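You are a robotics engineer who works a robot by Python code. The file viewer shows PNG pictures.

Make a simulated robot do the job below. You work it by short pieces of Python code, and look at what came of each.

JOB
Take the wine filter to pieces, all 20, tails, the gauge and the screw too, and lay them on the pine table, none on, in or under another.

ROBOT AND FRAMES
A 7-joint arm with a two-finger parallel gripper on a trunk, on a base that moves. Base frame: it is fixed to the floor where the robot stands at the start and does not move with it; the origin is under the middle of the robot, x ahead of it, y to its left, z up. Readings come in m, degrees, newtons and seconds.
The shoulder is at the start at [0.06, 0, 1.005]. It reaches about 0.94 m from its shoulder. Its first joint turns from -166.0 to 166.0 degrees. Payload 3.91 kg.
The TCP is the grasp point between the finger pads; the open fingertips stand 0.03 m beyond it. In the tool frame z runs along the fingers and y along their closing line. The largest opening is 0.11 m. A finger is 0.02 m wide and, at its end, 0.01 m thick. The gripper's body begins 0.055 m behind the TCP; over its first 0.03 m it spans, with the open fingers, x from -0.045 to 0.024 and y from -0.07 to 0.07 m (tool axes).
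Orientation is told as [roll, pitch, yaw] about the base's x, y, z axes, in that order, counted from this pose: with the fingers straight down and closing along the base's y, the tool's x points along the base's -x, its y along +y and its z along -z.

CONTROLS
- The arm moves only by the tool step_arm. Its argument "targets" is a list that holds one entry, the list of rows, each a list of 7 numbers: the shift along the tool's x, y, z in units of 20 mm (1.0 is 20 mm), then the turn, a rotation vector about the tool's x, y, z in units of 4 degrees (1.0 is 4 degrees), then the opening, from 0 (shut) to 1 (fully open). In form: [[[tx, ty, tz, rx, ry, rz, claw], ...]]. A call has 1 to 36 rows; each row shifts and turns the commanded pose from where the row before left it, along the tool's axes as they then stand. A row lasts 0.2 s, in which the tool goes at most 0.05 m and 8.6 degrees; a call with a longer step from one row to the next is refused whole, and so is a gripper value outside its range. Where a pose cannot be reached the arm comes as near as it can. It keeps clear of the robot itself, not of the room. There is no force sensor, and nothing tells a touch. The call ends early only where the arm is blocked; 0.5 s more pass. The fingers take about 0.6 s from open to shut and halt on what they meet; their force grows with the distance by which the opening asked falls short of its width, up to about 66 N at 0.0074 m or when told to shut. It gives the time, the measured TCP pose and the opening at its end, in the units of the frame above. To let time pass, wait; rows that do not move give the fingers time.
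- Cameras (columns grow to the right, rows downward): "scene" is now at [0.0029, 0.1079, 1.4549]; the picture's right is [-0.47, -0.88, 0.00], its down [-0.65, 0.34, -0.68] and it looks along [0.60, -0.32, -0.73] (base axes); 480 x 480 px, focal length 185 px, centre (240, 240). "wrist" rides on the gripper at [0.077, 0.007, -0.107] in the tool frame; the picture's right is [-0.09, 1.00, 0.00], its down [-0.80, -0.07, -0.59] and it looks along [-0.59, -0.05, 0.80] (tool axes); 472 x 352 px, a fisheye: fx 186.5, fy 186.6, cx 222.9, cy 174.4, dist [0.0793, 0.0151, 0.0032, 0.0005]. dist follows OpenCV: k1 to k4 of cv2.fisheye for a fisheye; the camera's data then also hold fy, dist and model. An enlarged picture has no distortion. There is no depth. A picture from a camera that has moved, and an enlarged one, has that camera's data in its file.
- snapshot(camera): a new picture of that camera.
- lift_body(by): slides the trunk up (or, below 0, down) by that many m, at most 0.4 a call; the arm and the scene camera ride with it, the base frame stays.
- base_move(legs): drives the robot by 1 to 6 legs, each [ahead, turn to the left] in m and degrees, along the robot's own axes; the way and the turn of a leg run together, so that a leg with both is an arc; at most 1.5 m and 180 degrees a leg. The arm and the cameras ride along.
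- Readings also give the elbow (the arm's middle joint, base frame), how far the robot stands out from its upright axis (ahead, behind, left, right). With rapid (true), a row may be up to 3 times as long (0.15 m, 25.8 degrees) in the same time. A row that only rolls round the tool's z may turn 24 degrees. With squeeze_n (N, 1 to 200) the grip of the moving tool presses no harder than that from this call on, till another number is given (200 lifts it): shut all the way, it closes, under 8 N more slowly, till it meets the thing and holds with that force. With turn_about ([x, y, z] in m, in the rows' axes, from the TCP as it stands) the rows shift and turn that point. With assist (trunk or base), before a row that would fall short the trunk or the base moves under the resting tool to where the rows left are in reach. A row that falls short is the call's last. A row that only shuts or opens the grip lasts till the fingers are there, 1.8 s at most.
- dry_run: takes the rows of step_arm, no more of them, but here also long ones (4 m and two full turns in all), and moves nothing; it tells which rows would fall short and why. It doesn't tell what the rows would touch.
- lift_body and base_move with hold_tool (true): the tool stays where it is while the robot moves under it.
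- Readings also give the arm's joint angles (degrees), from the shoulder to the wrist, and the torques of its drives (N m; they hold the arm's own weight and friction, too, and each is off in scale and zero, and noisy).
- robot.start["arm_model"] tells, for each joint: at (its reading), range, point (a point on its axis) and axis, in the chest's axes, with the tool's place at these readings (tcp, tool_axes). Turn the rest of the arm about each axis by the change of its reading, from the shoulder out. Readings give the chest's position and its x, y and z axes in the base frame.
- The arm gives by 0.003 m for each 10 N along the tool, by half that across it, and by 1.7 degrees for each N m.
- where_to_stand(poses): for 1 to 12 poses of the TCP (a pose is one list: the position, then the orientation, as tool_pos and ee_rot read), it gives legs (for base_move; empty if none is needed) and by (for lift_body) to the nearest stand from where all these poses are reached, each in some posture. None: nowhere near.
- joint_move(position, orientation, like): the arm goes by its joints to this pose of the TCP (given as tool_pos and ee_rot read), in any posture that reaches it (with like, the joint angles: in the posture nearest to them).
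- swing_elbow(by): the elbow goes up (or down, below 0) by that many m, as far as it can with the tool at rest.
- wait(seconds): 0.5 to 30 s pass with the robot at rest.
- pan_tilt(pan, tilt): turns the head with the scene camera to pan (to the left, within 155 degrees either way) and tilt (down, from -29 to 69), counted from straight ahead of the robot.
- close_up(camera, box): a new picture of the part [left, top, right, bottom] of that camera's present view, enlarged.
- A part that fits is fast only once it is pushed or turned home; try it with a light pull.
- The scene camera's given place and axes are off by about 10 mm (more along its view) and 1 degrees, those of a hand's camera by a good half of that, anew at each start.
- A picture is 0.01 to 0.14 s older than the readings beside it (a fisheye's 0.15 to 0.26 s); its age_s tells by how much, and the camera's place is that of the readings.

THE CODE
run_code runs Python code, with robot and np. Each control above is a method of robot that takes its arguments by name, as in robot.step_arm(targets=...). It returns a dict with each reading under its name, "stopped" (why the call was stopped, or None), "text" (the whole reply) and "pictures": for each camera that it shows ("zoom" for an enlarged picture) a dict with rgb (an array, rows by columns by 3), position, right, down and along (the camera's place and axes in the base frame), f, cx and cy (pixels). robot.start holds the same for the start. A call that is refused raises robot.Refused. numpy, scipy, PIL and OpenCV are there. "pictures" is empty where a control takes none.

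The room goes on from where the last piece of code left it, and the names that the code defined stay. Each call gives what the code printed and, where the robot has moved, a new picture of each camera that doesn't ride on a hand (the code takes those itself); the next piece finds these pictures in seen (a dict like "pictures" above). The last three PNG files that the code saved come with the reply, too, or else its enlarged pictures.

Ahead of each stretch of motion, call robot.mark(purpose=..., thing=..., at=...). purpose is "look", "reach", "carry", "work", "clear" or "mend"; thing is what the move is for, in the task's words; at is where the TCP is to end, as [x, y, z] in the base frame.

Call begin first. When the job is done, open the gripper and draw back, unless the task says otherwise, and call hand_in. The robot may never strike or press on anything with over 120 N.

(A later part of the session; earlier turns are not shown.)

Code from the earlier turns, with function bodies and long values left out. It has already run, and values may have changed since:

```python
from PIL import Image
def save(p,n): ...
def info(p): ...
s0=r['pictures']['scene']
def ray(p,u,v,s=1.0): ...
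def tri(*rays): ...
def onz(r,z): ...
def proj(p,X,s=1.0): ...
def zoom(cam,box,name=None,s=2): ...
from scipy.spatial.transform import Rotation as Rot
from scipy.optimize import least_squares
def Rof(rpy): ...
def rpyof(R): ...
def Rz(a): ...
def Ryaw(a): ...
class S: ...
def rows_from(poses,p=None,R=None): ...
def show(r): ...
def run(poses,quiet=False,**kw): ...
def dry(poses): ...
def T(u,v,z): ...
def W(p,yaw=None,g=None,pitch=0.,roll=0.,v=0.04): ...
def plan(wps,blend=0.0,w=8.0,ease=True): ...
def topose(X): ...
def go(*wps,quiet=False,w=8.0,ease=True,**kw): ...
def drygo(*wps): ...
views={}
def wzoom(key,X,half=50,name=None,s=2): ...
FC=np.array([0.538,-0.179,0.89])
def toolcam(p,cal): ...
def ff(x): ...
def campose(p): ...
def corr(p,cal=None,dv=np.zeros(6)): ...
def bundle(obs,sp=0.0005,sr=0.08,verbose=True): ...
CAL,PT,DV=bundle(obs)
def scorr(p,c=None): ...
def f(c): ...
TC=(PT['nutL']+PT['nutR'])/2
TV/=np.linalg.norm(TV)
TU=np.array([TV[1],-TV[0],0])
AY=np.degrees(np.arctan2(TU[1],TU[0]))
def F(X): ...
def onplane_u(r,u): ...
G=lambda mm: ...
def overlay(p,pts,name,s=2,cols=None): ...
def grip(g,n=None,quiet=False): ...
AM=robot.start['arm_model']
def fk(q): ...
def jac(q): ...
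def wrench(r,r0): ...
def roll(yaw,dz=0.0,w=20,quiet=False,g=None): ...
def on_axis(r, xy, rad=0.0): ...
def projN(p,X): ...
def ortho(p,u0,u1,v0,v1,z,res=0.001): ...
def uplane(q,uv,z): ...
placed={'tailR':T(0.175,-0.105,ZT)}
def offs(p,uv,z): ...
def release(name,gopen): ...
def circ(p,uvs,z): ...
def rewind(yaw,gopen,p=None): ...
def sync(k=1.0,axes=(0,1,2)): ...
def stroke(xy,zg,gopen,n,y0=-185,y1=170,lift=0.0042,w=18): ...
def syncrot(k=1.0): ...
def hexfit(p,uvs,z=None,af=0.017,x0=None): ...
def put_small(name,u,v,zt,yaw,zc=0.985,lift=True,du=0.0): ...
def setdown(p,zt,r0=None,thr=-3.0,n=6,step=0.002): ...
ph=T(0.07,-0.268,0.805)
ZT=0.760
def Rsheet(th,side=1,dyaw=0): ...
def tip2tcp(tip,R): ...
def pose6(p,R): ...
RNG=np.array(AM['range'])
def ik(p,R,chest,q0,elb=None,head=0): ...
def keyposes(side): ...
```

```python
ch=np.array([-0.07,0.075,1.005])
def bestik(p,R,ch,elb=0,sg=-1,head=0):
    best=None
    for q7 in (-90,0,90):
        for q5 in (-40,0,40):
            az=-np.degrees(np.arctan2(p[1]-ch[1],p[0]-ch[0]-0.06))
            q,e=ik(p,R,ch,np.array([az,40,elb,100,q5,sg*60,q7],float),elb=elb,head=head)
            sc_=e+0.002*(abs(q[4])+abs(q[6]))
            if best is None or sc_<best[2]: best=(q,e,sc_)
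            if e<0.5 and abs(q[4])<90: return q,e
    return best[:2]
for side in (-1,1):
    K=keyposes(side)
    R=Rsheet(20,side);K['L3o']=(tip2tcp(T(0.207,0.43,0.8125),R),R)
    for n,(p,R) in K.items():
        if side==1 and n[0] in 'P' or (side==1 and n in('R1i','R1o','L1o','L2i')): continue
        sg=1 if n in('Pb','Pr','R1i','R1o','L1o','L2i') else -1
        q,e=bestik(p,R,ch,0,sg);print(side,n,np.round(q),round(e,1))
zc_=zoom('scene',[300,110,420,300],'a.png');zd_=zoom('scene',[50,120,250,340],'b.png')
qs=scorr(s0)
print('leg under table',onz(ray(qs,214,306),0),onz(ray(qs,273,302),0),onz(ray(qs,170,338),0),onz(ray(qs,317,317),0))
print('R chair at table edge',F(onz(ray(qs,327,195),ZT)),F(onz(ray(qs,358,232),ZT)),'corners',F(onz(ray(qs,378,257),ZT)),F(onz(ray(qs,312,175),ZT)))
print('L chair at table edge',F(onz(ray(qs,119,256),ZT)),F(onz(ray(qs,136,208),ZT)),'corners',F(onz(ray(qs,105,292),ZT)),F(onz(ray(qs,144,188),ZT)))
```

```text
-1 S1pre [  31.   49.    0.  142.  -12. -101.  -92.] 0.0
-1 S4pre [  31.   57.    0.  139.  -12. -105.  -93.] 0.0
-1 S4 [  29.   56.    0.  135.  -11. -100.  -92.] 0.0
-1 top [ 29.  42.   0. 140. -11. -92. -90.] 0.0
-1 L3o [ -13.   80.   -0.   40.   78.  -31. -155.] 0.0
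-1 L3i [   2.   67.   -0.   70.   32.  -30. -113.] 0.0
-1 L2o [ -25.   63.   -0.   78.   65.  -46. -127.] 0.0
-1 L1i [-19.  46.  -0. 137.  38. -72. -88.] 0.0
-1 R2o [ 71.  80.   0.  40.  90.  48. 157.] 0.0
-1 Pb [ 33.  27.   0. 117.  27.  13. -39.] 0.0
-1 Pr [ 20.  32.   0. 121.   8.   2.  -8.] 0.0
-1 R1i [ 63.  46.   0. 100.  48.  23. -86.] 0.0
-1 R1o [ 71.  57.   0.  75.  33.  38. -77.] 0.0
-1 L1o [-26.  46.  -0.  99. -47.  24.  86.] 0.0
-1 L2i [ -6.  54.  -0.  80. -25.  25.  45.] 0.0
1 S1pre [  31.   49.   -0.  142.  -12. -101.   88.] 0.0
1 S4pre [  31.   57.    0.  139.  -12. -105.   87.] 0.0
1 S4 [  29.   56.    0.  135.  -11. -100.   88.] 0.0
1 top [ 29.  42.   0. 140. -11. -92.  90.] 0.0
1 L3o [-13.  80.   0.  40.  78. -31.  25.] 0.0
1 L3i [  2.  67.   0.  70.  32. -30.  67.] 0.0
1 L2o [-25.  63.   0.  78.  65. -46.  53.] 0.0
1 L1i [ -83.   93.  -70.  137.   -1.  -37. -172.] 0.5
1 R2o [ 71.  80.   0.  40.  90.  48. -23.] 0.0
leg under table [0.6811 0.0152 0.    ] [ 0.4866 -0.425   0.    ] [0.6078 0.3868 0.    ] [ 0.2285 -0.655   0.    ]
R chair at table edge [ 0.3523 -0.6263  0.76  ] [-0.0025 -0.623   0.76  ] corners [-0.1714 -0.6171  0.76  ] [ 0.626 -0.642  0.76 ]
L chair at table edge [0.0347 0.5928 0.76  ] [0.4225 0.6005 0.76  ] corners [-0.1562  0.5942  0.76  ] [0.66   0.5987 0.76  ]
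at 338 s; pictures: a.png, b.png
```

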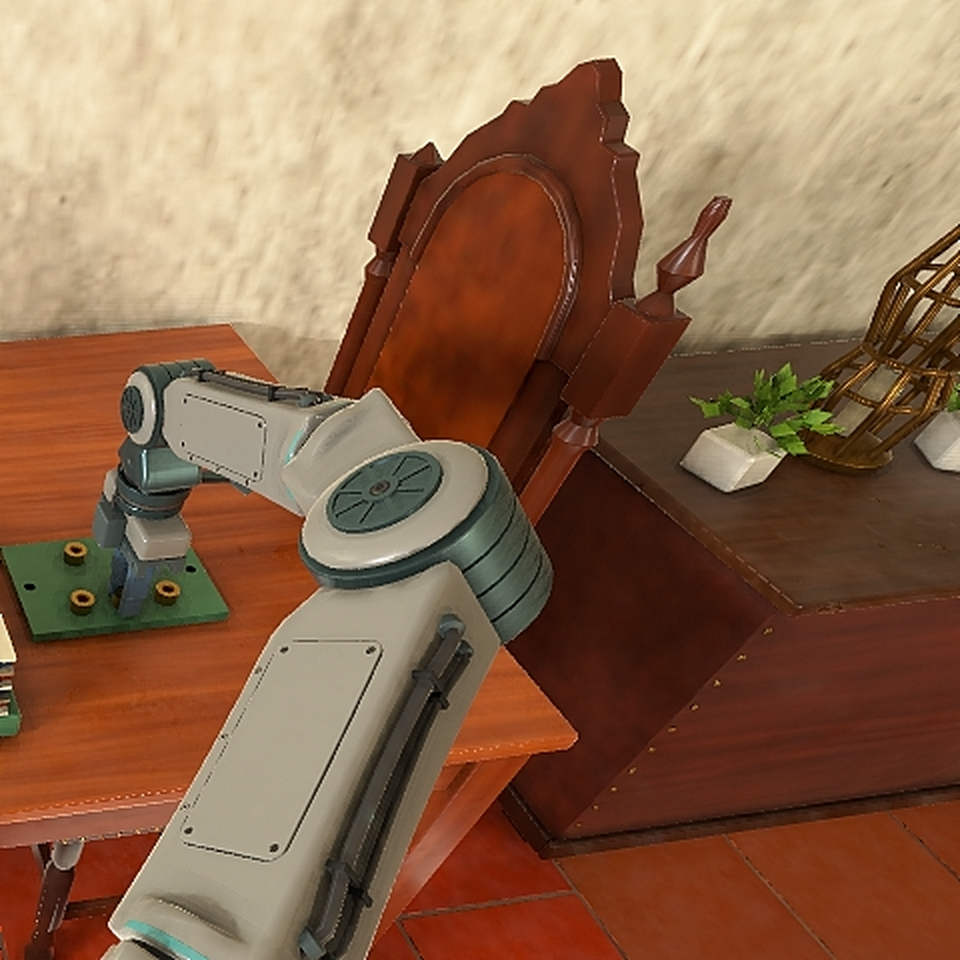

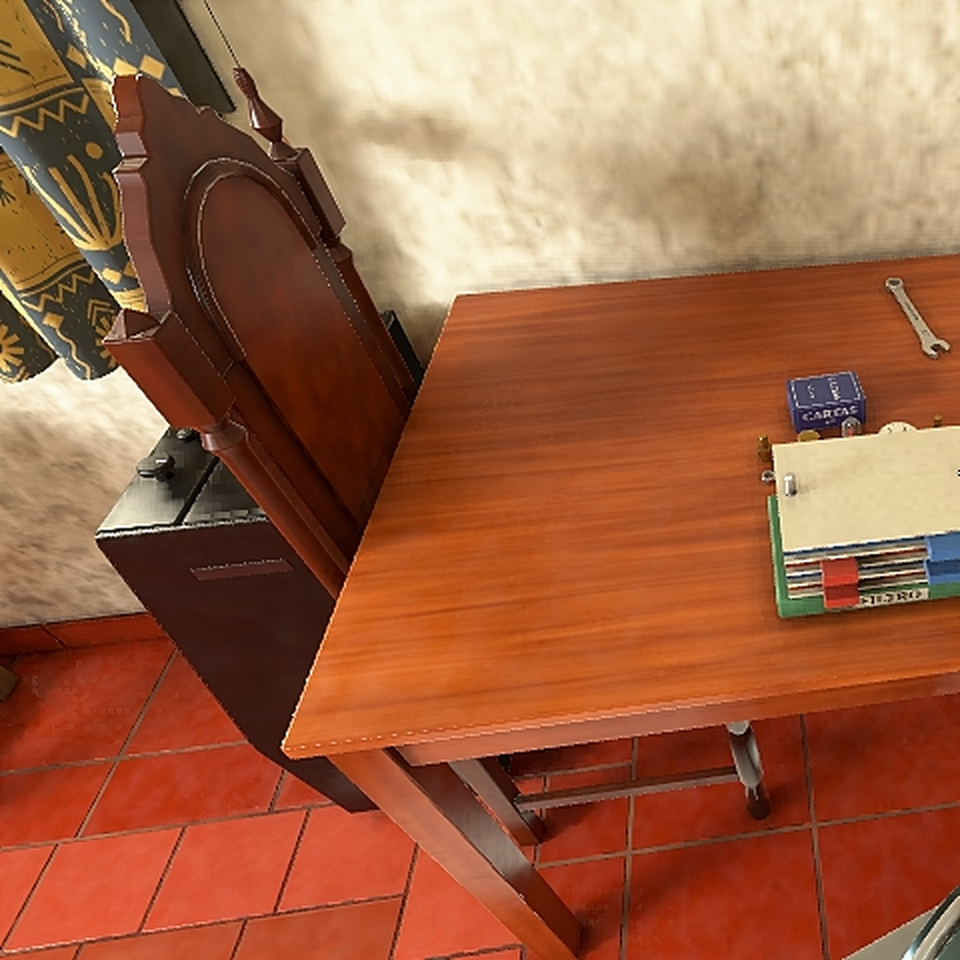

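```python
release('head plate',36)
go(W(S.p+[0,0,0.05],v=0.025),W(T(0.0,-0.26,0.99),g=G(22)))
def chest(): return np.array(S.last['chest position'])
def headg(): return S.last['robot x, y, heading'][2]
def jpath(q0,q1,n=11):
    out=[]
    for s in np.linspace(0,1,n):
        P,Q,ax,pt=fk(np.array(q0)*(1-s)+np.array(q1)*s);Rc=Rz(headg())
        P=Rc@P+chest();Q=Rc@Q
        pts=[P+Q@np.array(a) for a in [(0,0,.03),(0,.07,-.055),(0,-.07,-.055),(.1,0,-.107),(-.045,0,-.055)]]
        lo=min(pts,key=lambda a:a[2])
        print(np.round(F(pts[0]),3),'low',np.round(F(lo),3),'z',np.round(Q[:,2],2))
R=Rsheet(0,-1);pfin=tip2tcp(T(-0.105,0,0.96),R);pnow=pfin+[0.07,-0.075,0]
qpre,e=bestik(pnow,R,np.array([0,0,1.005]),0,-1);print(qpre,e)
jpath(S.last['joint angles'],qpre)
```

```text
t 341.1 pos [ 0.4628 -0.4215  0.9916] err mm [-2.3  0.3  1.6] rot [-0.1, -0.1, 71.0] rerr [ 0.1 -0.1 -0.2] open 0.0215
   q [80.6, 48.5, 61.7, 78.6, -42.4, 77.5, -89.5] tau [-0.17, -19.53, 5.78, -6.81, -0.07, 0.05, -0.04] chest z 1.0065 
[ 30.9184  31.7344   0.016  147.     -12.272  -88.875  -89.7418] 1.7253235320865288
[-0.003 -0.261  0.961] low [-0.003 -0.261  0.961] z [-0.  0. -1.]
[ 0.037 -0.21   0.92 ] low [ 0.037 -0.21   0.92 ] z [ 0.14 -0.02 -0.99]
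[ 0.064 -0.161  0.886] low [ 0.064 -0.161  0.886] z [ 0.28 -0.03 -0.96]
[ 0.081 -0.117  0.861] low [ 0.081 -0.117  0.861] z [ 0.42 -0.03 -0.91]
[ 0.088 -0.08   0.844] low [ 0.088 -0.08   0.844] z [ 0.55 -0.03 -0.84]
[ 0.088 -0.054  0.838] low [ 0.088 -0.054  0.838] z [ 0.67 -0.04 -0.74]
[ 0.081 -0.038  0.842] low [-0.028 -0.056  0.842] z [ 0.77 -0.08 -0.63]
[ 0.068 -0.032  0.857] low [-0.04  -0.046  0.839] z [ 0.86 -0.13 -0.5 ]
[ 0.049 -0.034  0.882] low [-0.055 -0.043  0.847] z [ 0.92 -0.19 -0.35]
[ 0.022 -0.041  0.917] low [-0.074 -0.045  0.864] z [ 0.95 -0.26 -0.18]
[-0.014 -0.05   0.961] low [-0.099 -0.05   0.891] z [ 0.95 -0.32  0.  ]
at 341 s; pictures: scene
```

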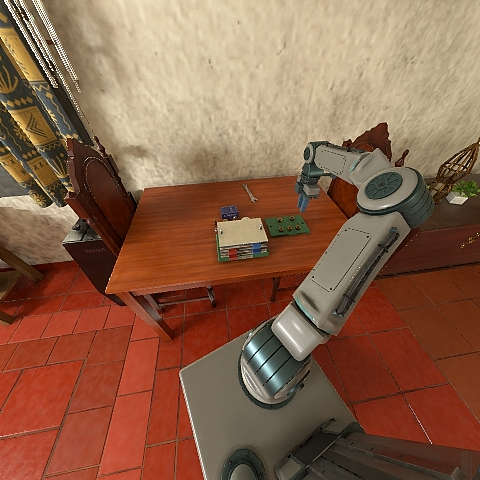

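```python
K=keyposes(-1)
for n in ('S1pre','S4','top'):
    p,R=K[n];print(n)
    q=np.array([31,49,0,142,-12,-101,-92.])
    for sgn in (1,-1):
        qq=q.copy()
        for e3 in range(0,121,20):
            qq,e=ik(p,R,ch,qq,elb=sgn*e3)
            P,Q,ax,pt=fk(qq);alt=((qq[4]+360)%360-180,-qq[5],(qq[6]+360)%360-180)
            print('  ',np.round(qq),round(e,1),'alt',np.round(alt),'elbow',np.round(F(pt[3]+ch),2))
```

```text
S1pre
   [  31.   49.    0.  142.  -12. -101.  -92.] 0.0 alt [168. 101.  88.] elbow [-0.3  -0.01  1.22]
   [  51.   52.   20.  142.  -19.  -97. -109.] 0.0 alt [161.  97.  71.] elbow [-0.33 -0.1   1.21]
   [  71.   62.   40.  142.  -25.  -89. -128.] 0.0 alt [155.  89.  52.] elbow [-0.38 -0.2   1.16]
   [  91.   86.   60.  142.  -28.  -74. -158.] 0.0 alt [152.  74.  22.] elbow [-0.46 -0.3   1.02]
   [  98.   98.   66.  142.  -27.  -67. -172.] 0.1 alt [153.  67.   8.] elbow [-0.5  -0.3   0.93]
   [  98.   98.   66.  142.  -27.  -67. -172.] 0.3 alt [153.  67.   8.] elbow [-0.5  -0.3   0.93]
   [  98.   98.   66.  142.  -27.  -67. -172.] 0.5 alt [153.  67.   8.] elbow [-0.5  -0.3   0.93]
   [  31.   49.    0.  142.  -12. -101.  -92.] 0.0 alt [168. 101.  88.] elbow [-0.3  -0.01  1.22]
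   [  10.   52.  -20.  142.   -4. -104.  -75.] 0.0 alt [176. 104. 105.] elbow [-0.29  0.09  1.21]
   [ -10.   62.  -40.  142.    6. -103.  -54.] 0.0 alt [-174.  103.  126.] elbow [-0.29  0.2   1.16]
   [-30.  86. -60. 142.  20. -96. -22.] 0.0 alt [-160.   96.  158.] elbow [-0.33  0.32  1.02]
   [-44. 118. -73. 142.  28. -80.  13.] 0.1 alt [-152.   80. -167.] elbow [-0.43  0.34  0.82]
   [-44. 118. -73. 142.  28. -80.  13.] 0.3 alt [-152.   80. -167.] elbow [-0.43  0.33  0.82]
   [-44. 118. -74. 142.  28. -80.  13.] 0.6 alt [-152.   80. -167.] elbow [-0.43  0.33  0.82]
S4
   [  29.   56.    0.  135.  -11. -100.  -92.] 0.0 alt [169. 100.  88.] elbow [-0.28 -0.01  1.19]
   [  50.   59.   20.  135.  -20.  -95. -110.] 0.0 alt [160.  95.  70.] elbow [-0.31 -0.11  1.17]
   [  70.   70.   40.  135.  -28.  -86. -131.] 0.0 alt [152.  86.  49.] elbow [-0.36 -0.21  1.11]
   [  91.   95.   60.  135.  -32.  -69. -162.] 0.0 alt [148.  69.  18.] elbow [-0.46 -0.29  0.95]
   [  96.  104.   65.  135.  -32.  -63. -172.] 0.1 alt [148.  63.   8.] elbow [-0.5  -0.29  0.9 ]
   [  96.  104.   65.  135.  -32.  -63. -172.] 0.3 alt [148.  63.   8.] elbow [-0.5  -0.29  0.9 ]
   [  96.  104.   65.  135.  -32.  -62. -172.] 0.4 alt [148.  62.   8.] elbow [-0.5  -0.29  0.9 ]
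   [  29.   56.    0.  135.  -11. -100.  -92.] 0.0 alt [169. 100.  88.] elbow [-0.28 -0.01  1.19]
   [   9.   59.  -20.  135.   -1. -102.  -73.] 0.0 alt [179. 102. 107.] elbow [-0.27  0.1   1.17]
   [ -11.   70.  -40.  135.   11. -100.  -50.] 0.0 alt [-169.  100.  130.] elbow [-0.28  0.22  1.11]
   [-32.  95. -60. 135.  26. -89. -17.] 0.0 alt [-154.   89.  163.] elbow [-0.35  0.33  0.95]
   [-43. 118. -70. 135.  32. -76.   7.] 0.1 alt [-148.   76. -173.] elbow [-0.42  0.33  0.82]
   [-43. 118. -70. 135.  31. -76.   7.] 0.3 alt [-149.   76. -173.] elbow [-0.42  0.33  0.82]
   [-43. 118. -70. 135.  31. -76.   7.] 0.5 alt [-149.   76. -173.] elbow [-0.42  0.33  0.82]
top
   [ 29.  42.  -0. 140. -11. -92. -90.] 0.0 alt [169.  92.  90.] elbow [-0.33  0.01  1.26]
   [  48.   44.   20.  140.  -15.  -89. -104.] 0.0 alt [165.  89.  76.] elbow [-0.35 -0.07  1.25]
   [  67.   52.   40.  140.  -18.  -84. -120.] 0.0 alt [162.  84.  60.] elbow [-0.38 -0.16  1.22]
   [  84.   71.   60.  140.  -21.  -75. -145.] 0.0 alt [159.  75.  35.] elbow [-0.43 -0.26  1.11]
   [  95.   94.   73.  140.  -19.  -66. -172.] 0.1 alt [161.  66.   8.] elbow [-0.48 -0.3   0.97]
   [  95.   94.   74.  140.  -19.  -66. -172.] 0.2 alt [161.  66.   8.] elbow [-0.48 -0.3   0.97]
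   [  95.   94.   74.  140.  -19.  -66. -172.] 0.4 alt [161.  66.   8.] elbow [-0.48 -0.3   0.97]
   [ 29.  42.  -0. 140. -11. -92. -90.] 0.0 alt [169.  92.  90.] elbow [-0.33  0.01  1.26]
   [ 11.  44. -20. 140.  -6. -94. -77.] 0.0 alt [174.  94. 103.] elbow [-0.32  0.09  1.25]
   [ -8.  52. -40. 140.  -0. -95. -60.] 0.0 alt [180.  95. 120.] elbow [-0.31  0.18  1.22]
   [-26.  71. -60. 140.   8. -93. -34.] 0.0 alt [-172.   93.  146.] elbow [-0.33  0.29  1.11]
   [-39. 109. -80. 140.  19. -82.   8.] 0.0 alt [-161.   82. -172.] elbow [-0.39  0.34  0.87]
   [-41. 118. -84. 140.  20. -79.  18.] 0.2 alt [-160.   79. -162.] elbow [-0.41  0.33  0.82]
   [-40. 118. -84. 140.  20. -79.  18.] 0.5 alt [-160.   79. -162.] elbow [-0.41  0.33  0.82]
at 341 s; pictures: none, as the robot has not moved
```

```python
def jclear(q0,q1,chs=None,n=21,verbose=False,head=None):
    chs=chest() if chs is None else chs;Rc=Rz(headg() if head is None else head);worst=9;zmin=9
    for s in np.linspace(0,1,n):
        P,Q,ax,pt=fk(np.array(q0)*(1-s)+np.array(q1)*s);P=Rc@P+chs;Q=Rc@Q
        pts=[F(P+Q@np.array(a)) for a in [(0,.03,.03),(0,-.03,.03),(0,.075,-.055),(0,-.075,-.055),(.1,0,-.107),(-.045,0,-.055),(0,.075,-.11),(0,-.075,-.11)]]
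        for a in pts:
            dx=np.maximum(np.abs(a[:2])-[0.08,0.115],0);dfil=np.linalg.norm(np.r_[dx,max(a[2]-0.897,0)])
            worst=min(worst,dfil)
            if a[0]>-0.17: zmin=min(zmin,a[2])
        if verbose and int(round(s*20))%2==0: print(np.round(F(P+Q@[0,0,.03]),3),np.round(Q[:,2],2))
    return round(worst,3),round(zmin,3)
R=Rsheet(0,-1);qS,e=bestik(tip2tcp(T(-0.105,0,0.885),R),R,ch,0,-1);print(qS,e)
for qm in ([35,10,0,110,-10,0,-90],[35,10,0,105,-10,-10,-90],[35,5,0,110,-10,0,-90],[35,12,0,115,-10,-30,-90],[35,10,0,118,-10,-45,-90],[35,15,0,125,-10,-60,-90]):
    P,Q,_,_=fk(qm);print(qm,np.round(F(P+Q@[0,0,.03]+chest()),3),np.round(Q[:,2],2),jclear(S.last['joint angles'],qm),jclear(qm,qS,ch))
```

```text
[  30.8037   47.1453    0.      143.6571  -12.2426 -100.5683  -92.2805] 5.027518857277066e-12
[35, 10, 0, 110, -10, 0, -90] [ 0.084 -0.168  1.114] [ 0.71 -0.5  -0.5 ] (np.float64(0.084), np.float64(0.945)) (np.float64(0.0), np.float64(0.82))
[35, 10, 0, 105, -10, -10, -90] [ 0.119 -0.171  1.199] [ 0.81 -0.53 -0.26] (np.float64(0.1), np.float64(0.952)) (np.float64(0.0), np.float64(0.824))
[35, 5, 0, 110, -10, 0, -90] [ 0.072 -0.165  1.169] [ 0.74 -0.52 -0.42] (np.float64(0.099), np.float64(0.955)) (np.float64(0.0), np.float64(0.824))
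[35, 12, 0, 115, -10, -30, -90] [ 0.11  -0.154  1.16 ] [ 0.86 -0.5  -0.13] (np.float64(0.07), np.float64(0.936)) (np.float64(0.0), np.float64(0.825))
[35, 10, 0, 118, -10, -45, -90] [ 0.097 -0.142  1.215] [ 0.88 -0.46  0.11] (np.float64(0.073), np.float64(0.94)) (np.float64(0.0), np.float64(0.83))
[35, 15, 0, 125, -10, -60, -90] [ 0.083 -0.131  1.159] [ 0.88 -0.44  0.17] (np.float64(0.044), np.float64(0.919)) (np.float64(0.0), np.float64(0.838))
at 341 s; pictures: none, as the robot has not moved
```

```python
for qm in ([35,15,0,125,-10,-60,-90],[35,15,0,130,-10,-60,-90],[35,10,0,130,-10,-50,-90],[35,10,0,135,-10,-55,-90],[35,5,0,135,-10,-50,-90],[33,8,0,138,-10,-56,-90]):
    P,Q,_,_=fk(qm);print(qm,np.round(F(P+Q@[0,0,.03]+chest()),3),np.round(Q[:,2],2),jclear(S.last['joint angles'],qm))
```

```text
[35, 15, 0, 125, -10, -60, -90] [ 0.083 -0.131  1.159] [ 0.88 -0.44  0.17] (np.float64(0.044), np.float64(0.919))
[35, 15, 0, 130, -10, -60, -90] [ 0.064 -0.125  1.117] [ 0.89 -0.44  0.08] (np.float64(0.024), np.float64(0.908))
[35, 10, 0, 130, -10, -50, -90] [ 0.055 -0.127  1.129] [ 0.89 -0.46 -0.01] (np.float64(0.036), np.float64(0.919))
[35, 10, 0, 135, -10, -55, -90] [ 0.034 -0.119  1.108] [ 0.89 -0.45 -0.01] (np.float64(0.022), np.float64(0.911))
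[35, 5, 0, 135, -10, -50, -90] [ 0.024 -0.118  1.136] [ 0.89 -0.46 -0.01] (np.float64(0.038), np.float64(0.924))
[33, 8, 0, 138, -10, -56, -90] [ 0.021 -0.095  1.107] [ 0.91 -0.42 -0.01] (np.float64(0.016), np.float64(0.911))
at 341 s; pictures: none, as the robot has not moved
```

```python
def setstate(r,e_hint=None):
    S.last=r;S.p=np.array(r['tool_pos'],float);e=np.array(r['ee_rot'],float)
    if e_hint is not None: e=e_hint+((e-e_hint+180)%360-180)
    S.e=e;S.R=Rof(e)
def jmove(q,e_hint=None):
    P,Q,_,_=fk(q);Rc=Rz(headg());P=Rc@P+chest();Q=Rc@Q
    r=robot.joint_move(position=[float(x) for x in P],orientation=[float(x) for x in rpyof(Q)],like=[float(x) for x in q])
    setstate(r,e_hint);show(r);return r
qm=[35,9,0,130,-10,-48,-90]
print(jclear(S.last['joint angles'],qm))
robot.mark(purpose='reach',thing='top filter sheet',at=list(T(-0.10,0,0.874)))
r=jmove(qm)
if not r['stopped']:
    r=robot.base_move(legs=[[0,-46],[-0.103,0],[0,46]]);print(r['text']);setstate(r)
```

```text
(np.float64(0.039), np.float64(0.922))
t 345.1 pos [ 0.5319 -0.2989  1.1308] err mm [0. 0. 0.] rot [-88.7, 6.6, 62.5] rerr [0. 0. 0.] open 0.0215
   q [33.5, 8.9, -1.7, 129.9, -10.0, -48.0, -89.7] tau [0.51, -12.3, 0.65, -7.95, 0.02, -1.11, -0.09] chest z 1.0047 
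clock: 350.6
tool_pos: [0.462, -0.222, 1.1318]
ee_rot: [-88.7, 6.6, 62.9]
opening: 0.0215
joint angles: [33.5, 8.8, -1.7, 129.9, -10.0, -47.9, -89.7]
joint torques: [0.08, -12.2, 0.2, -7.67, -0.01, -1.09, -0.08]
elbow: [0.0668, 0.0187, 1.377]
trunk travel left (down, up): [-0.45, 0.16]
robot x, y, heading: [-0.075, 0.0753, 0.6]
stands out: [0.564, 0.256, 0.258, 0.331]
chest position: [-0.0712, 0.0754, 1.0052]
chest axes: [[1.0, 0.0073, 0.0], [-0.0073, 1.0, 0.0], [0.0, 0.0, 1.0]]
head pan, tilt: [-27.9, 47.2]
at 351 s; pictures: scene
```

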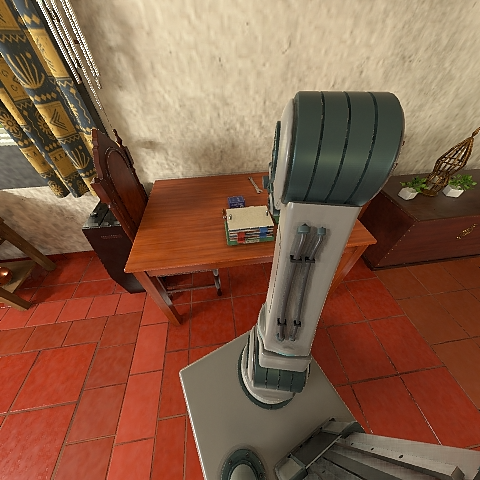

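```python
rods=[np.r_[0.5763,-0.0902,0.8935],np.r_[0.5196,-0.2607,0.8935]]
s1=robot.snapshot(camera='scene')['pictures']['scene']
def szoom(X,half=30,name=None,pts=None):
    s=robot.snapshot(camera='scene')['pictures']['scene'];c=proj(scorr(s),X)
    p=zoom('scene',[c[0]-half,c[1]-half,c[0]+half,c[1]+half],None if pts else name)
    if pts: overlay(scorr(p),pts,name)
    return p
szoom(FC,35,'a.png',rods+[T(-0.078,0.105,0.867),T(-0.078,-0.105,0.867)])
def WS(u,v,z,th=0.,side=-1,g=None,vel=0.04,dyaw=0.):
    e=[side*(90-th),0,AY-side*90+dyaw];R=Rof(e)
    return W(tip2tcp(T(u,v,z),R),e[2],g,pitch=0.,roll=e[0],v=vel)
wp=[WS(-0.088,0,0.95,g=G(22)),WS(-0.094,0,0.90,vel=0.03),WS(-0.094,0,0.874,vel=0.02)]
r=drygo(*wp)
```

```text
every row is in reach
at 351 s; pictures: scene, a.png
```

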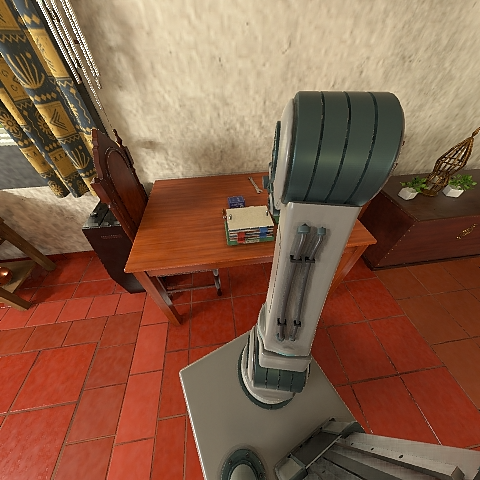

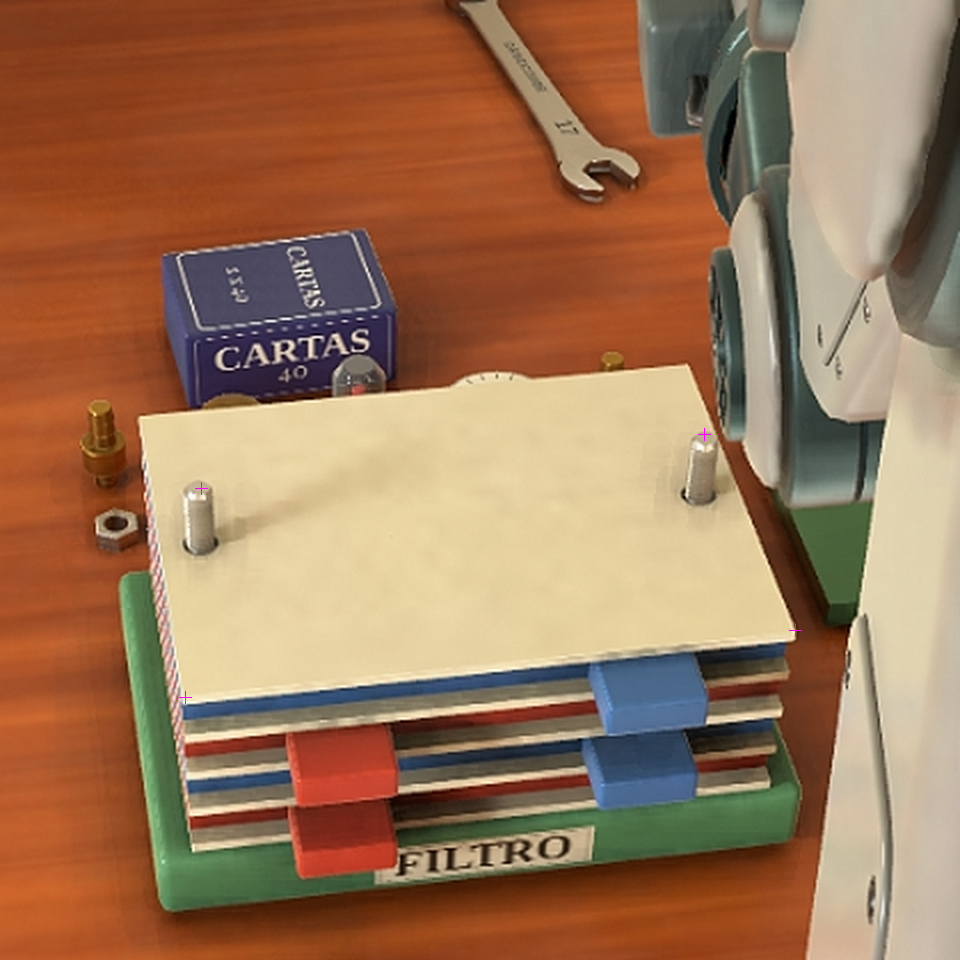

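```python
go(*wp[:2],quiet=True)
p=wzoom('h1',T(-0.078,0,0.86),70,'b.png')
go(wp[2])
p=wzoom('h2',T(-0.078,0,0.866),45,'a.png')
Image.fromarray(p['full']['rgb']).resize((944,704),Image.LANCZOS).save('c.png')
```

```text
t 353.5 pos [ 0.431  -0.1337  0.8746] err mm [-0.3  2.   0.6] rot [-89.8, 0.0, 70.9] rerr [ 0.1  0.2 -0.3] open 0.0215
   q [30.9, 49.2, 0.7, 141.1, -11.1, -99.9, -92.6] tau [0.02, -16.88, 0.37, -1.14, -0.09, -1.15, -0.08] chest z 1.0053
at 353 s; pictures: scene, b.png, a.png, c.png
```

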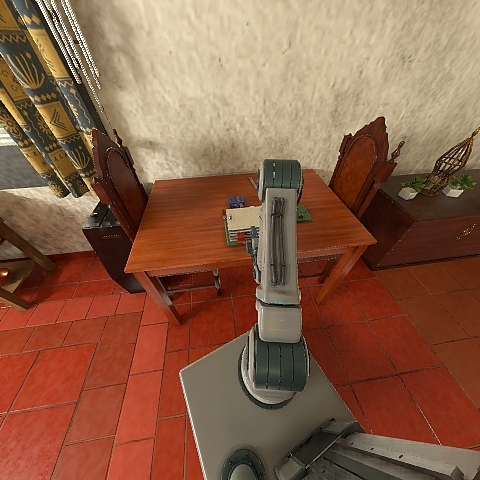

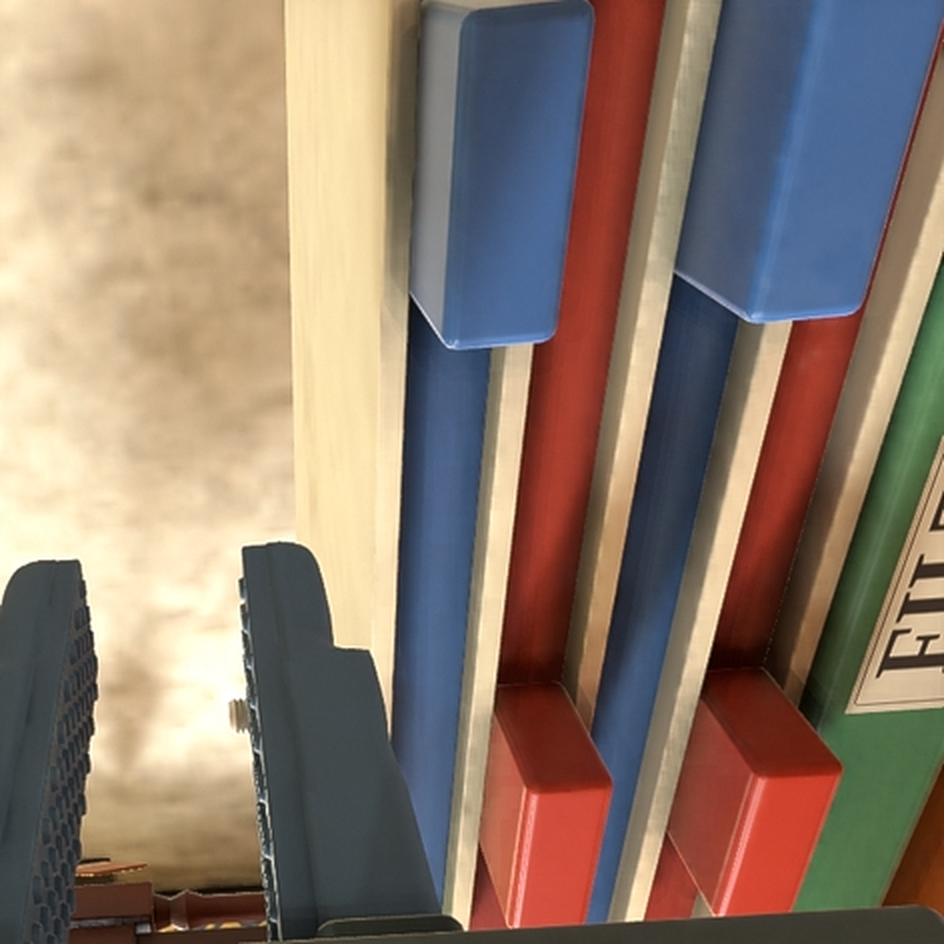

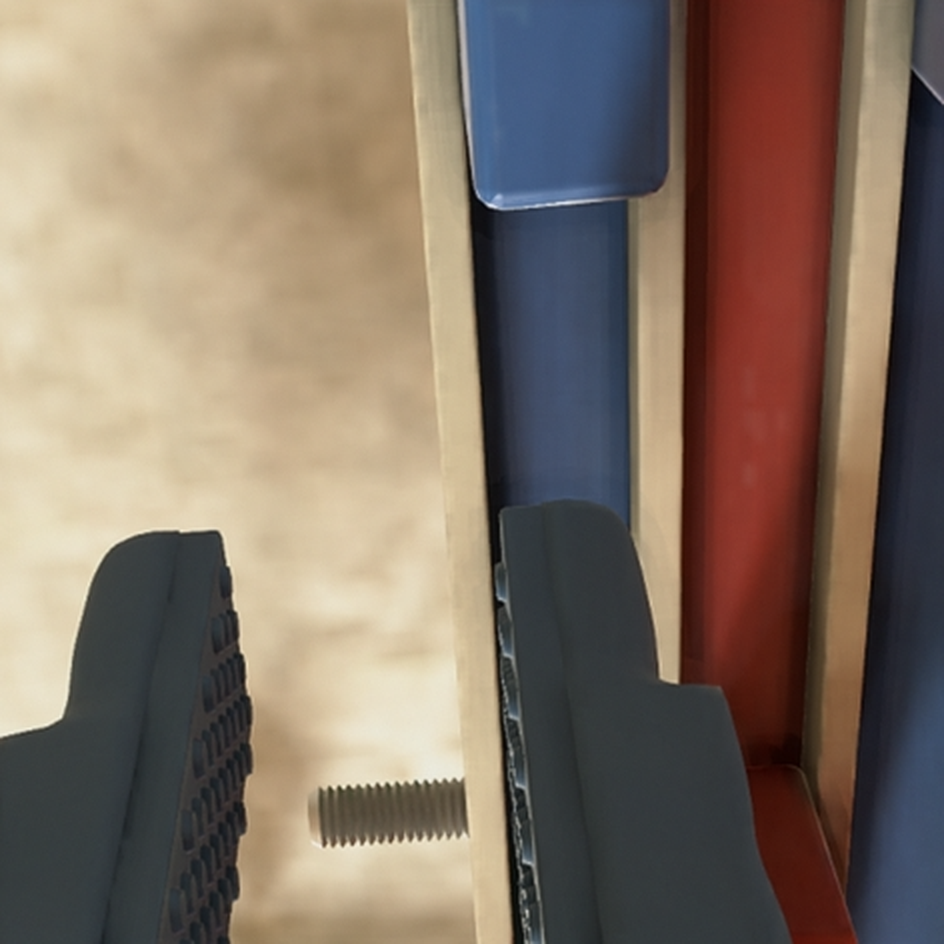

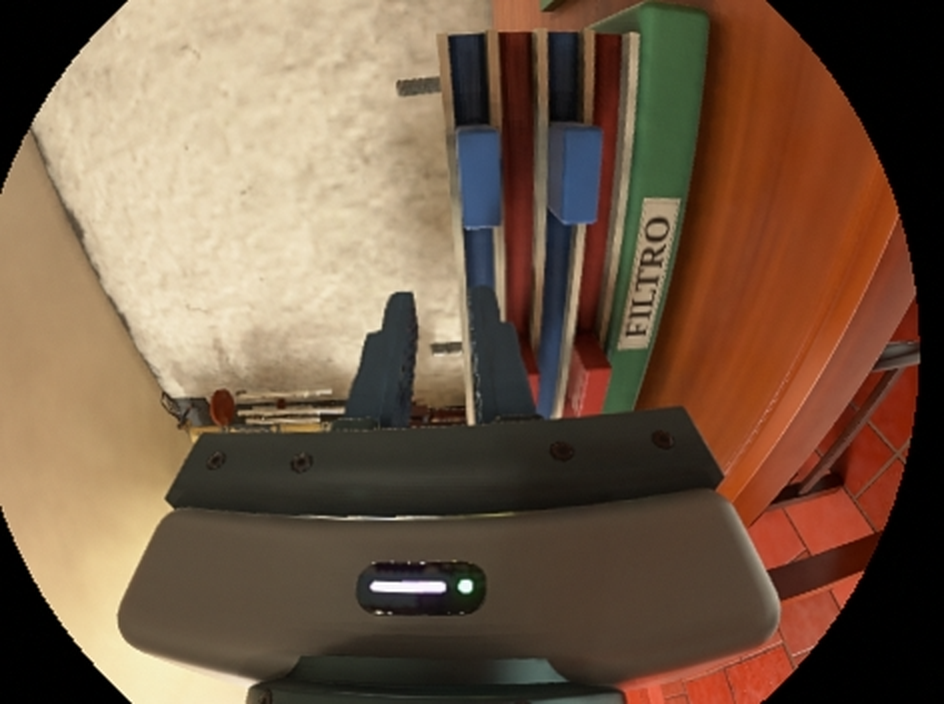

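```python
def uz(*obs):
    A=[];b=[]
    for p,uv in obs:
        o,d=ray(corr(p),*uv,2);o2=F(o)[[0,2]];d2=np.array([d@TU,d[2]]);n=np.array([-d2[1],d2[0]])/np.linalg.norm(d2);A.append(n);b.append(n@o2)
    return np.linalg.lstsq(np.array(A),np.array(b),rcond=None)[0]
h1,h2=views['h1'],views['h2']
for n,a,b in [('s1 top',(377,450),(441,450)),('s1 bot',(405,450),(485,450)),('p1 foot',(484,450),(629,450)),('s2 top',(497,450),(636,450)),('s2 bot',(527,450),(683,450)),('s3 bot',(638,450),(882,450))]:
    print(n,uz((h1,a),(h2,b)),F(onplane_u(ray(corr(h2),*b,2),-0.078)))
fw=corr(dict(h2['full'],tp=h2['tp']))
for n,uv in [('s1 FR',(438,34)),('s5 FR',(639,34)),('baseFR bot',(708,14))]:
    o,d=ray(fw,*uv,2);X=o+d*((-0.105 if n[0]=='s' else -0.115)-(o-TC)@TV)/(d@TV);print(n,F(X))
q=toolcam(h2,CAL)
for uv in [(502,509),(590,502),(630,530),(660,680),(220,531),(497,580),(232,580)]:
    o,d=ray(q,*uv,2);print(uv,np.round((o+d*(0.01-o[0])/d[0])*1000,1))
print('tips',F(h2['tp']+0.03*h2['tR'][:,2]),F(campose(h2)[0]+0.03*h2['tR'][:,2]))
```

```text
s1 top [-0.0775  0.867 ] [-0.078  -0.0066  0.867 ]
s1 bot [-0.0788  0.8631] [-0.078  -0.0063  0.863 ]
p1 foot [-0.0718  0.8495] [-0.078  -0.0052  0.8502]
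s2 top [-0.0797  0.8497] [-0.078  -0.0051  0.8495]
s2 bot [-0.0812  0.8458] [-0.078  -0.0047  0.8453]
s3 bot [-0.0733  0.8263] [-0.078  -0.0032  0.8275]
s1 FR [-0.0704 -0.105   0.8666]
s5 FR [-0.0704 -0.105   0.7887]
baseFR bot [-0.0758 -0.115   0.7619]
(502, 509) [10.  11.7 29.9]
(590, 502) [10.  18.8 29.9]
(630, 530) [10.  21.5 24.6]
(660, 680) [10.  21.2  2.7]
(220, 531) [ 10.  -11.4  29.9]
(497, 580) [10.  10.7 18.3]
(232, 580) [10.  -9.9 21.5]
tips [-0.095   0.0016  0.8745] [-0.0956 -0.0001  0.8733]
at 353 s; pictures: none, as the robot has not moved
```

```python
r0=S.last
r=go(W(S.p+[0,0,-0.001]+0.010*TU,yaw=S.e[2],roll=S.e[0],v=0.01),W(S.p+[0,0,-0.001]+0.0232*TU,v=0.005));print(wrench(r,r0))
p=wzoom('h3',T(-0.075,0,0.866),30,'a.png')
print('tips',F(p['tp']+0.03*p['tR'][:,2]))
```

```text
t 354.9 pos [ 0.4527 -0.142   0.8728] err mm [-0.6  1.2 -0.2] rot [-89.8, 0.0, 70.9] rerr [ 0.1  0.2 -0.3] open 0.0215
   q [30.3, 49.2, 0.9, 137.3, -10.3, -96.1, -91.9] tau [-0.02, -17.4, 0.61, -1.52, 0.02, -1.15, -0.05] chest z 1.0053 
[ 1.3848  0.0325  0.4439  0.0564  0.0718 -0.215 ]
tips [-0.0718  0.0007  0.8727]
at 355 s; pictures: scene, a.png
```

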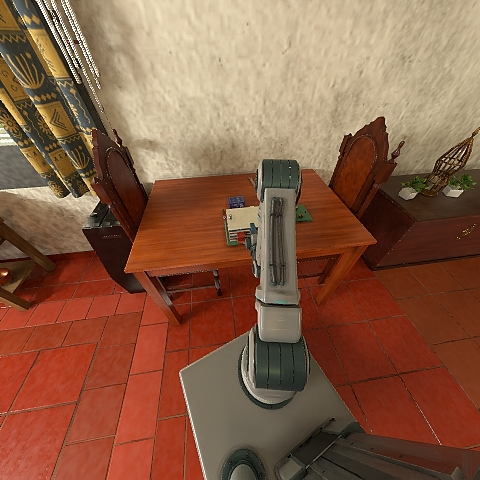

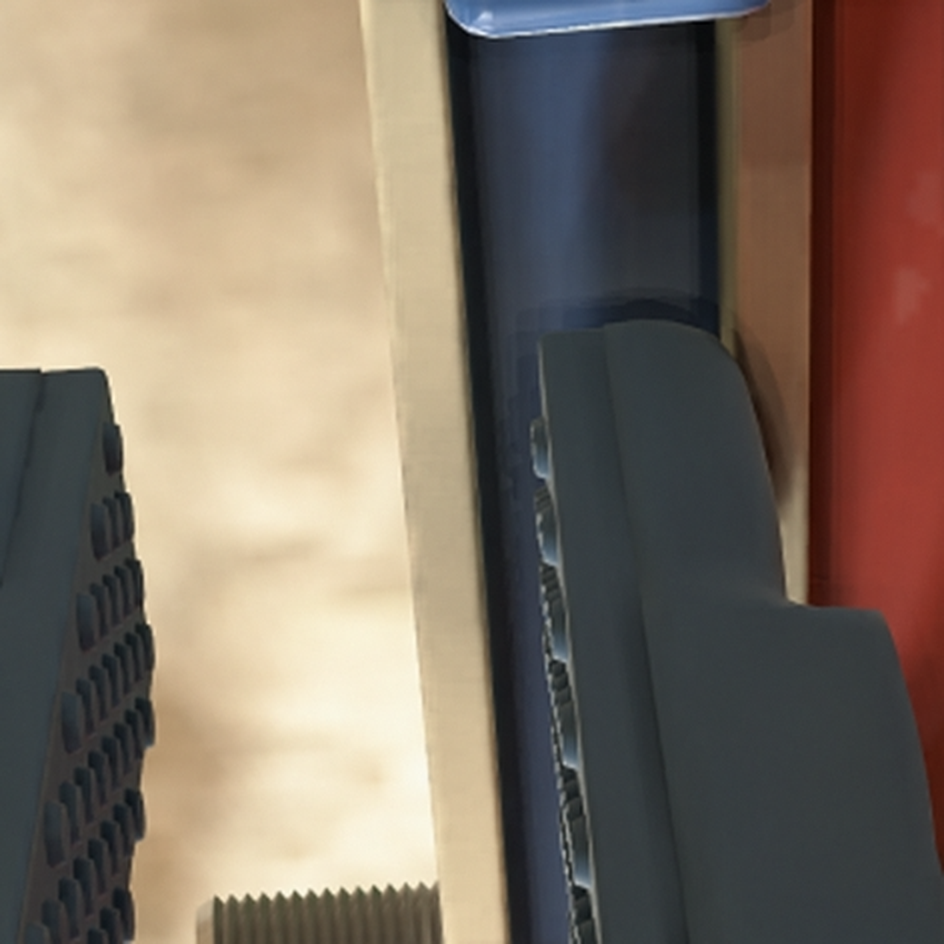

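```python
r0=grip(0,40)
robot.mark(purpose='carry',thing='top filter sheet',at=list(T(0.02,-0.497,0.82)))
p=wzoom('h3',T(-0.075,0,0.872),60,'a.png')
r=go(W(S.p+[0,0,0.012],v=0.008));print(wrench(r,r0))
p=wzoom('h4',T(-0.075,0,0.884),60,'b.png')
```

```text
t 356.4 pos [ 0.4526 -0.1416  0.873 ] err mm [-0.7  1.6  0. ] rot [-89.7, 0.1, 71.0] rerr [ 0.   0.3 -0.2] open 0.0026
   q [31.2, 49.0, 1.8, 137.4, -10.5, -95.8, -92.5] tau [0.0, -18.1, 0.41, -1.65, -0.08, -1.23, -0.03] chest z 1.0048 
t 357.2 pos [ 0.4526 -0.142   0.8842] err mm [-0.7  1.2 -0.8] rot [-89.7, 0.1, 71.0] rerr [ 0.   0.3 -0.2] open 0.0026
   q [31.1, 46.9, 1.8, 138.2, -10.4, -94.4, -92.2] tau [-0.12, -17.99, 0.58, -1.5, 0.0, -1.17, -0.04] chest z 1.0048 
[ 0.1433  0.7293 -0.2134 -0.0047  0.02   -0.2274]
at 357 s; pictures: scene, a.png, b.png
```

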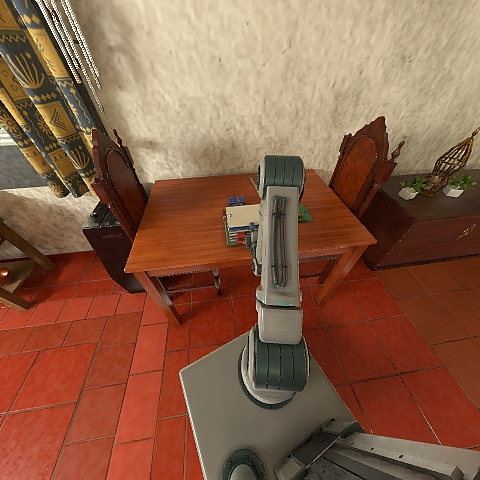

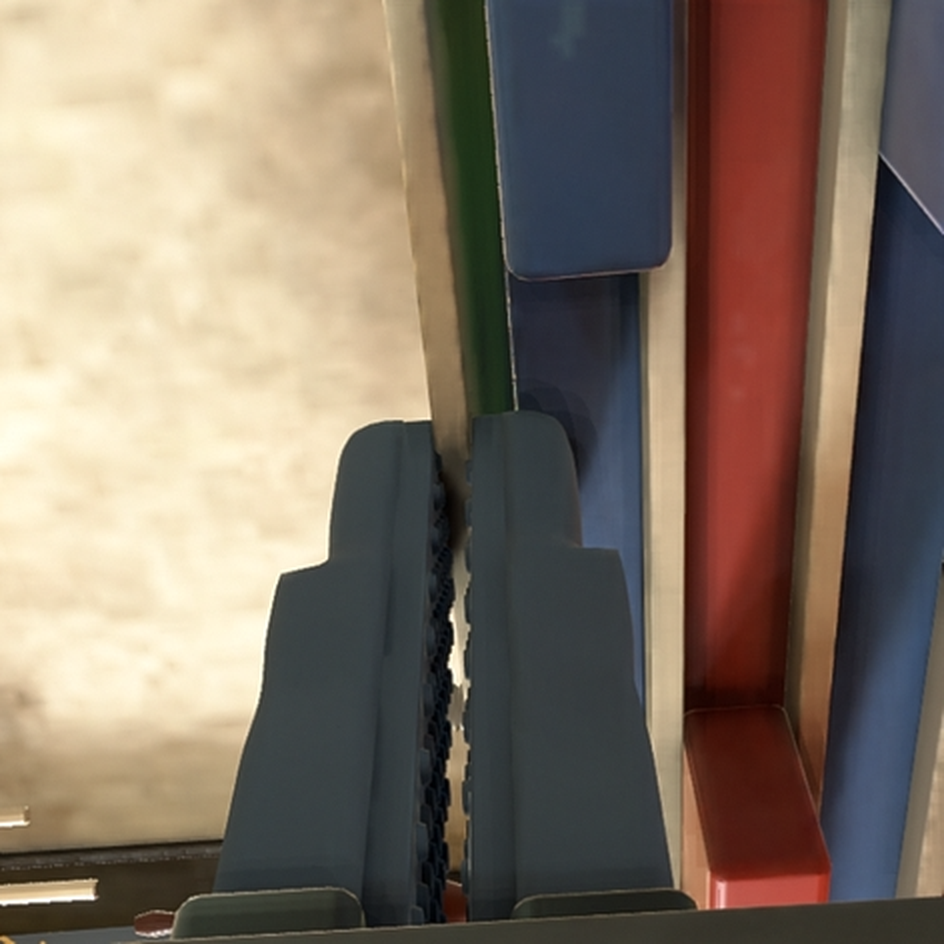

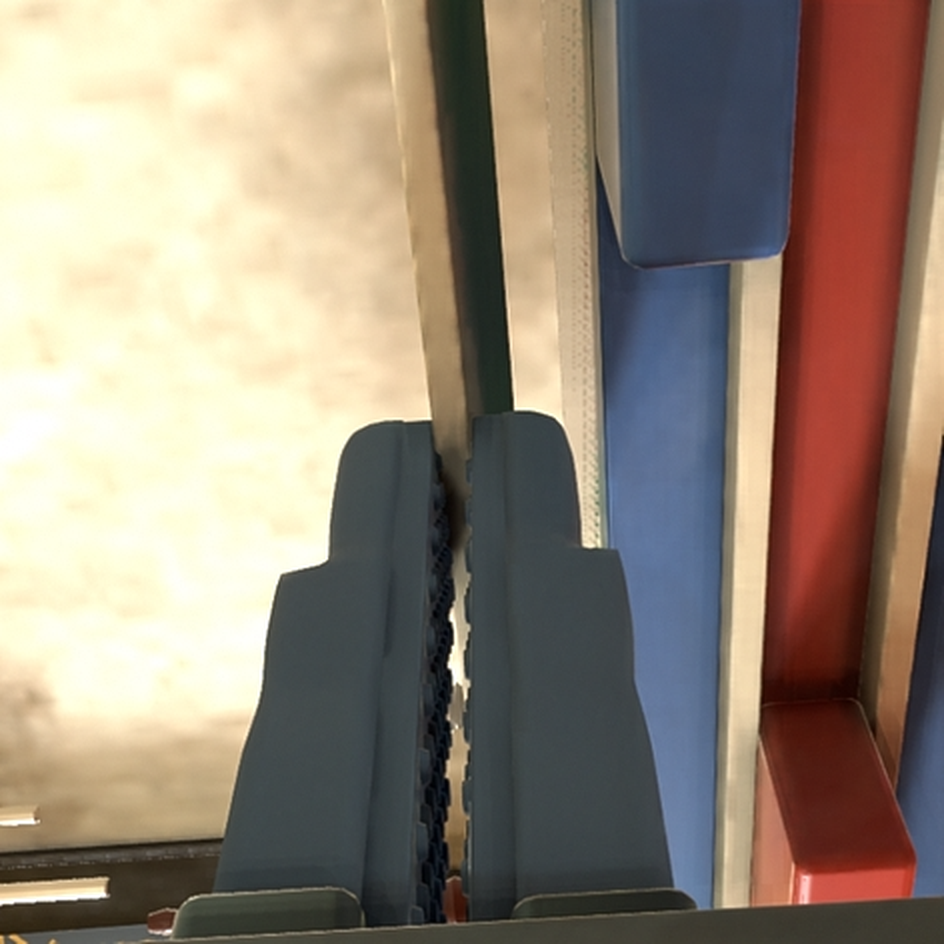

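```python
q=toolcam(views['h4'],CAL);o,d=ray(q,513,400,2);print('far edge',o+d*(0.179-o[2])/d[2])
ZT=0.759
sync(0.7);syncrot(0.7)
tip=lambda: F(S.p+0.03*S.R[:,2])
t0=tip();print(t0)
def sheet_carry_wp(u,v,side,th=20):
    t0=tip();sg=np.sign(v);h0=ZT+0.149*np.sin(np.radians(th))+0.002
    up=[WS(t0[0],t0[1],0.905,0,side,vel=0.012),WS(t0[0],t0[1],0.925,0,side,vel=0.02)]
    return up+[WS(-0.05,sg*0.235,0.928,0,side,vel=0.035),WS(u-0.01,v,0.895,th*0.8,side,vel=0.035),WS(u,v,h0+0.022,th,side,vel=0.025),WS(u,v,h0,th,side,vel=0.007)]
wp=sheet_carry_wp(0.055,-0.497,-1)
r=drygo(*wp)
if 'every row' in r['text']:
    go(*wp)
    p=wzoom('h4',S.p+0.06*S.R[:,2],110,'b.png')
    szoom(T(0.1,-0.45,0.78),30,'c.png')
```

```text
far edge [-0.0632  0.0052  0.179 ]
[-0.0715  0.0005  0.8843]
every row is in reach
t 363.4 pos [ 0.4151 -0.6557  0.8226] err mm [ 0.9 -0.9  0.4] rot [-70.4, -0.3, 71.2] rerr [ 0.2 -0.5 -0. ] open 0.0003
   q [63.6, 84.3, -24.5, 33.8, -70.2, -54.6, -16.8] tau [0.2, -28.66, -1.31, -8.58, 0.74, -0.3, -0.03] chest z 1.004
at 363 s; pictures: scene, b.png, c.png
```

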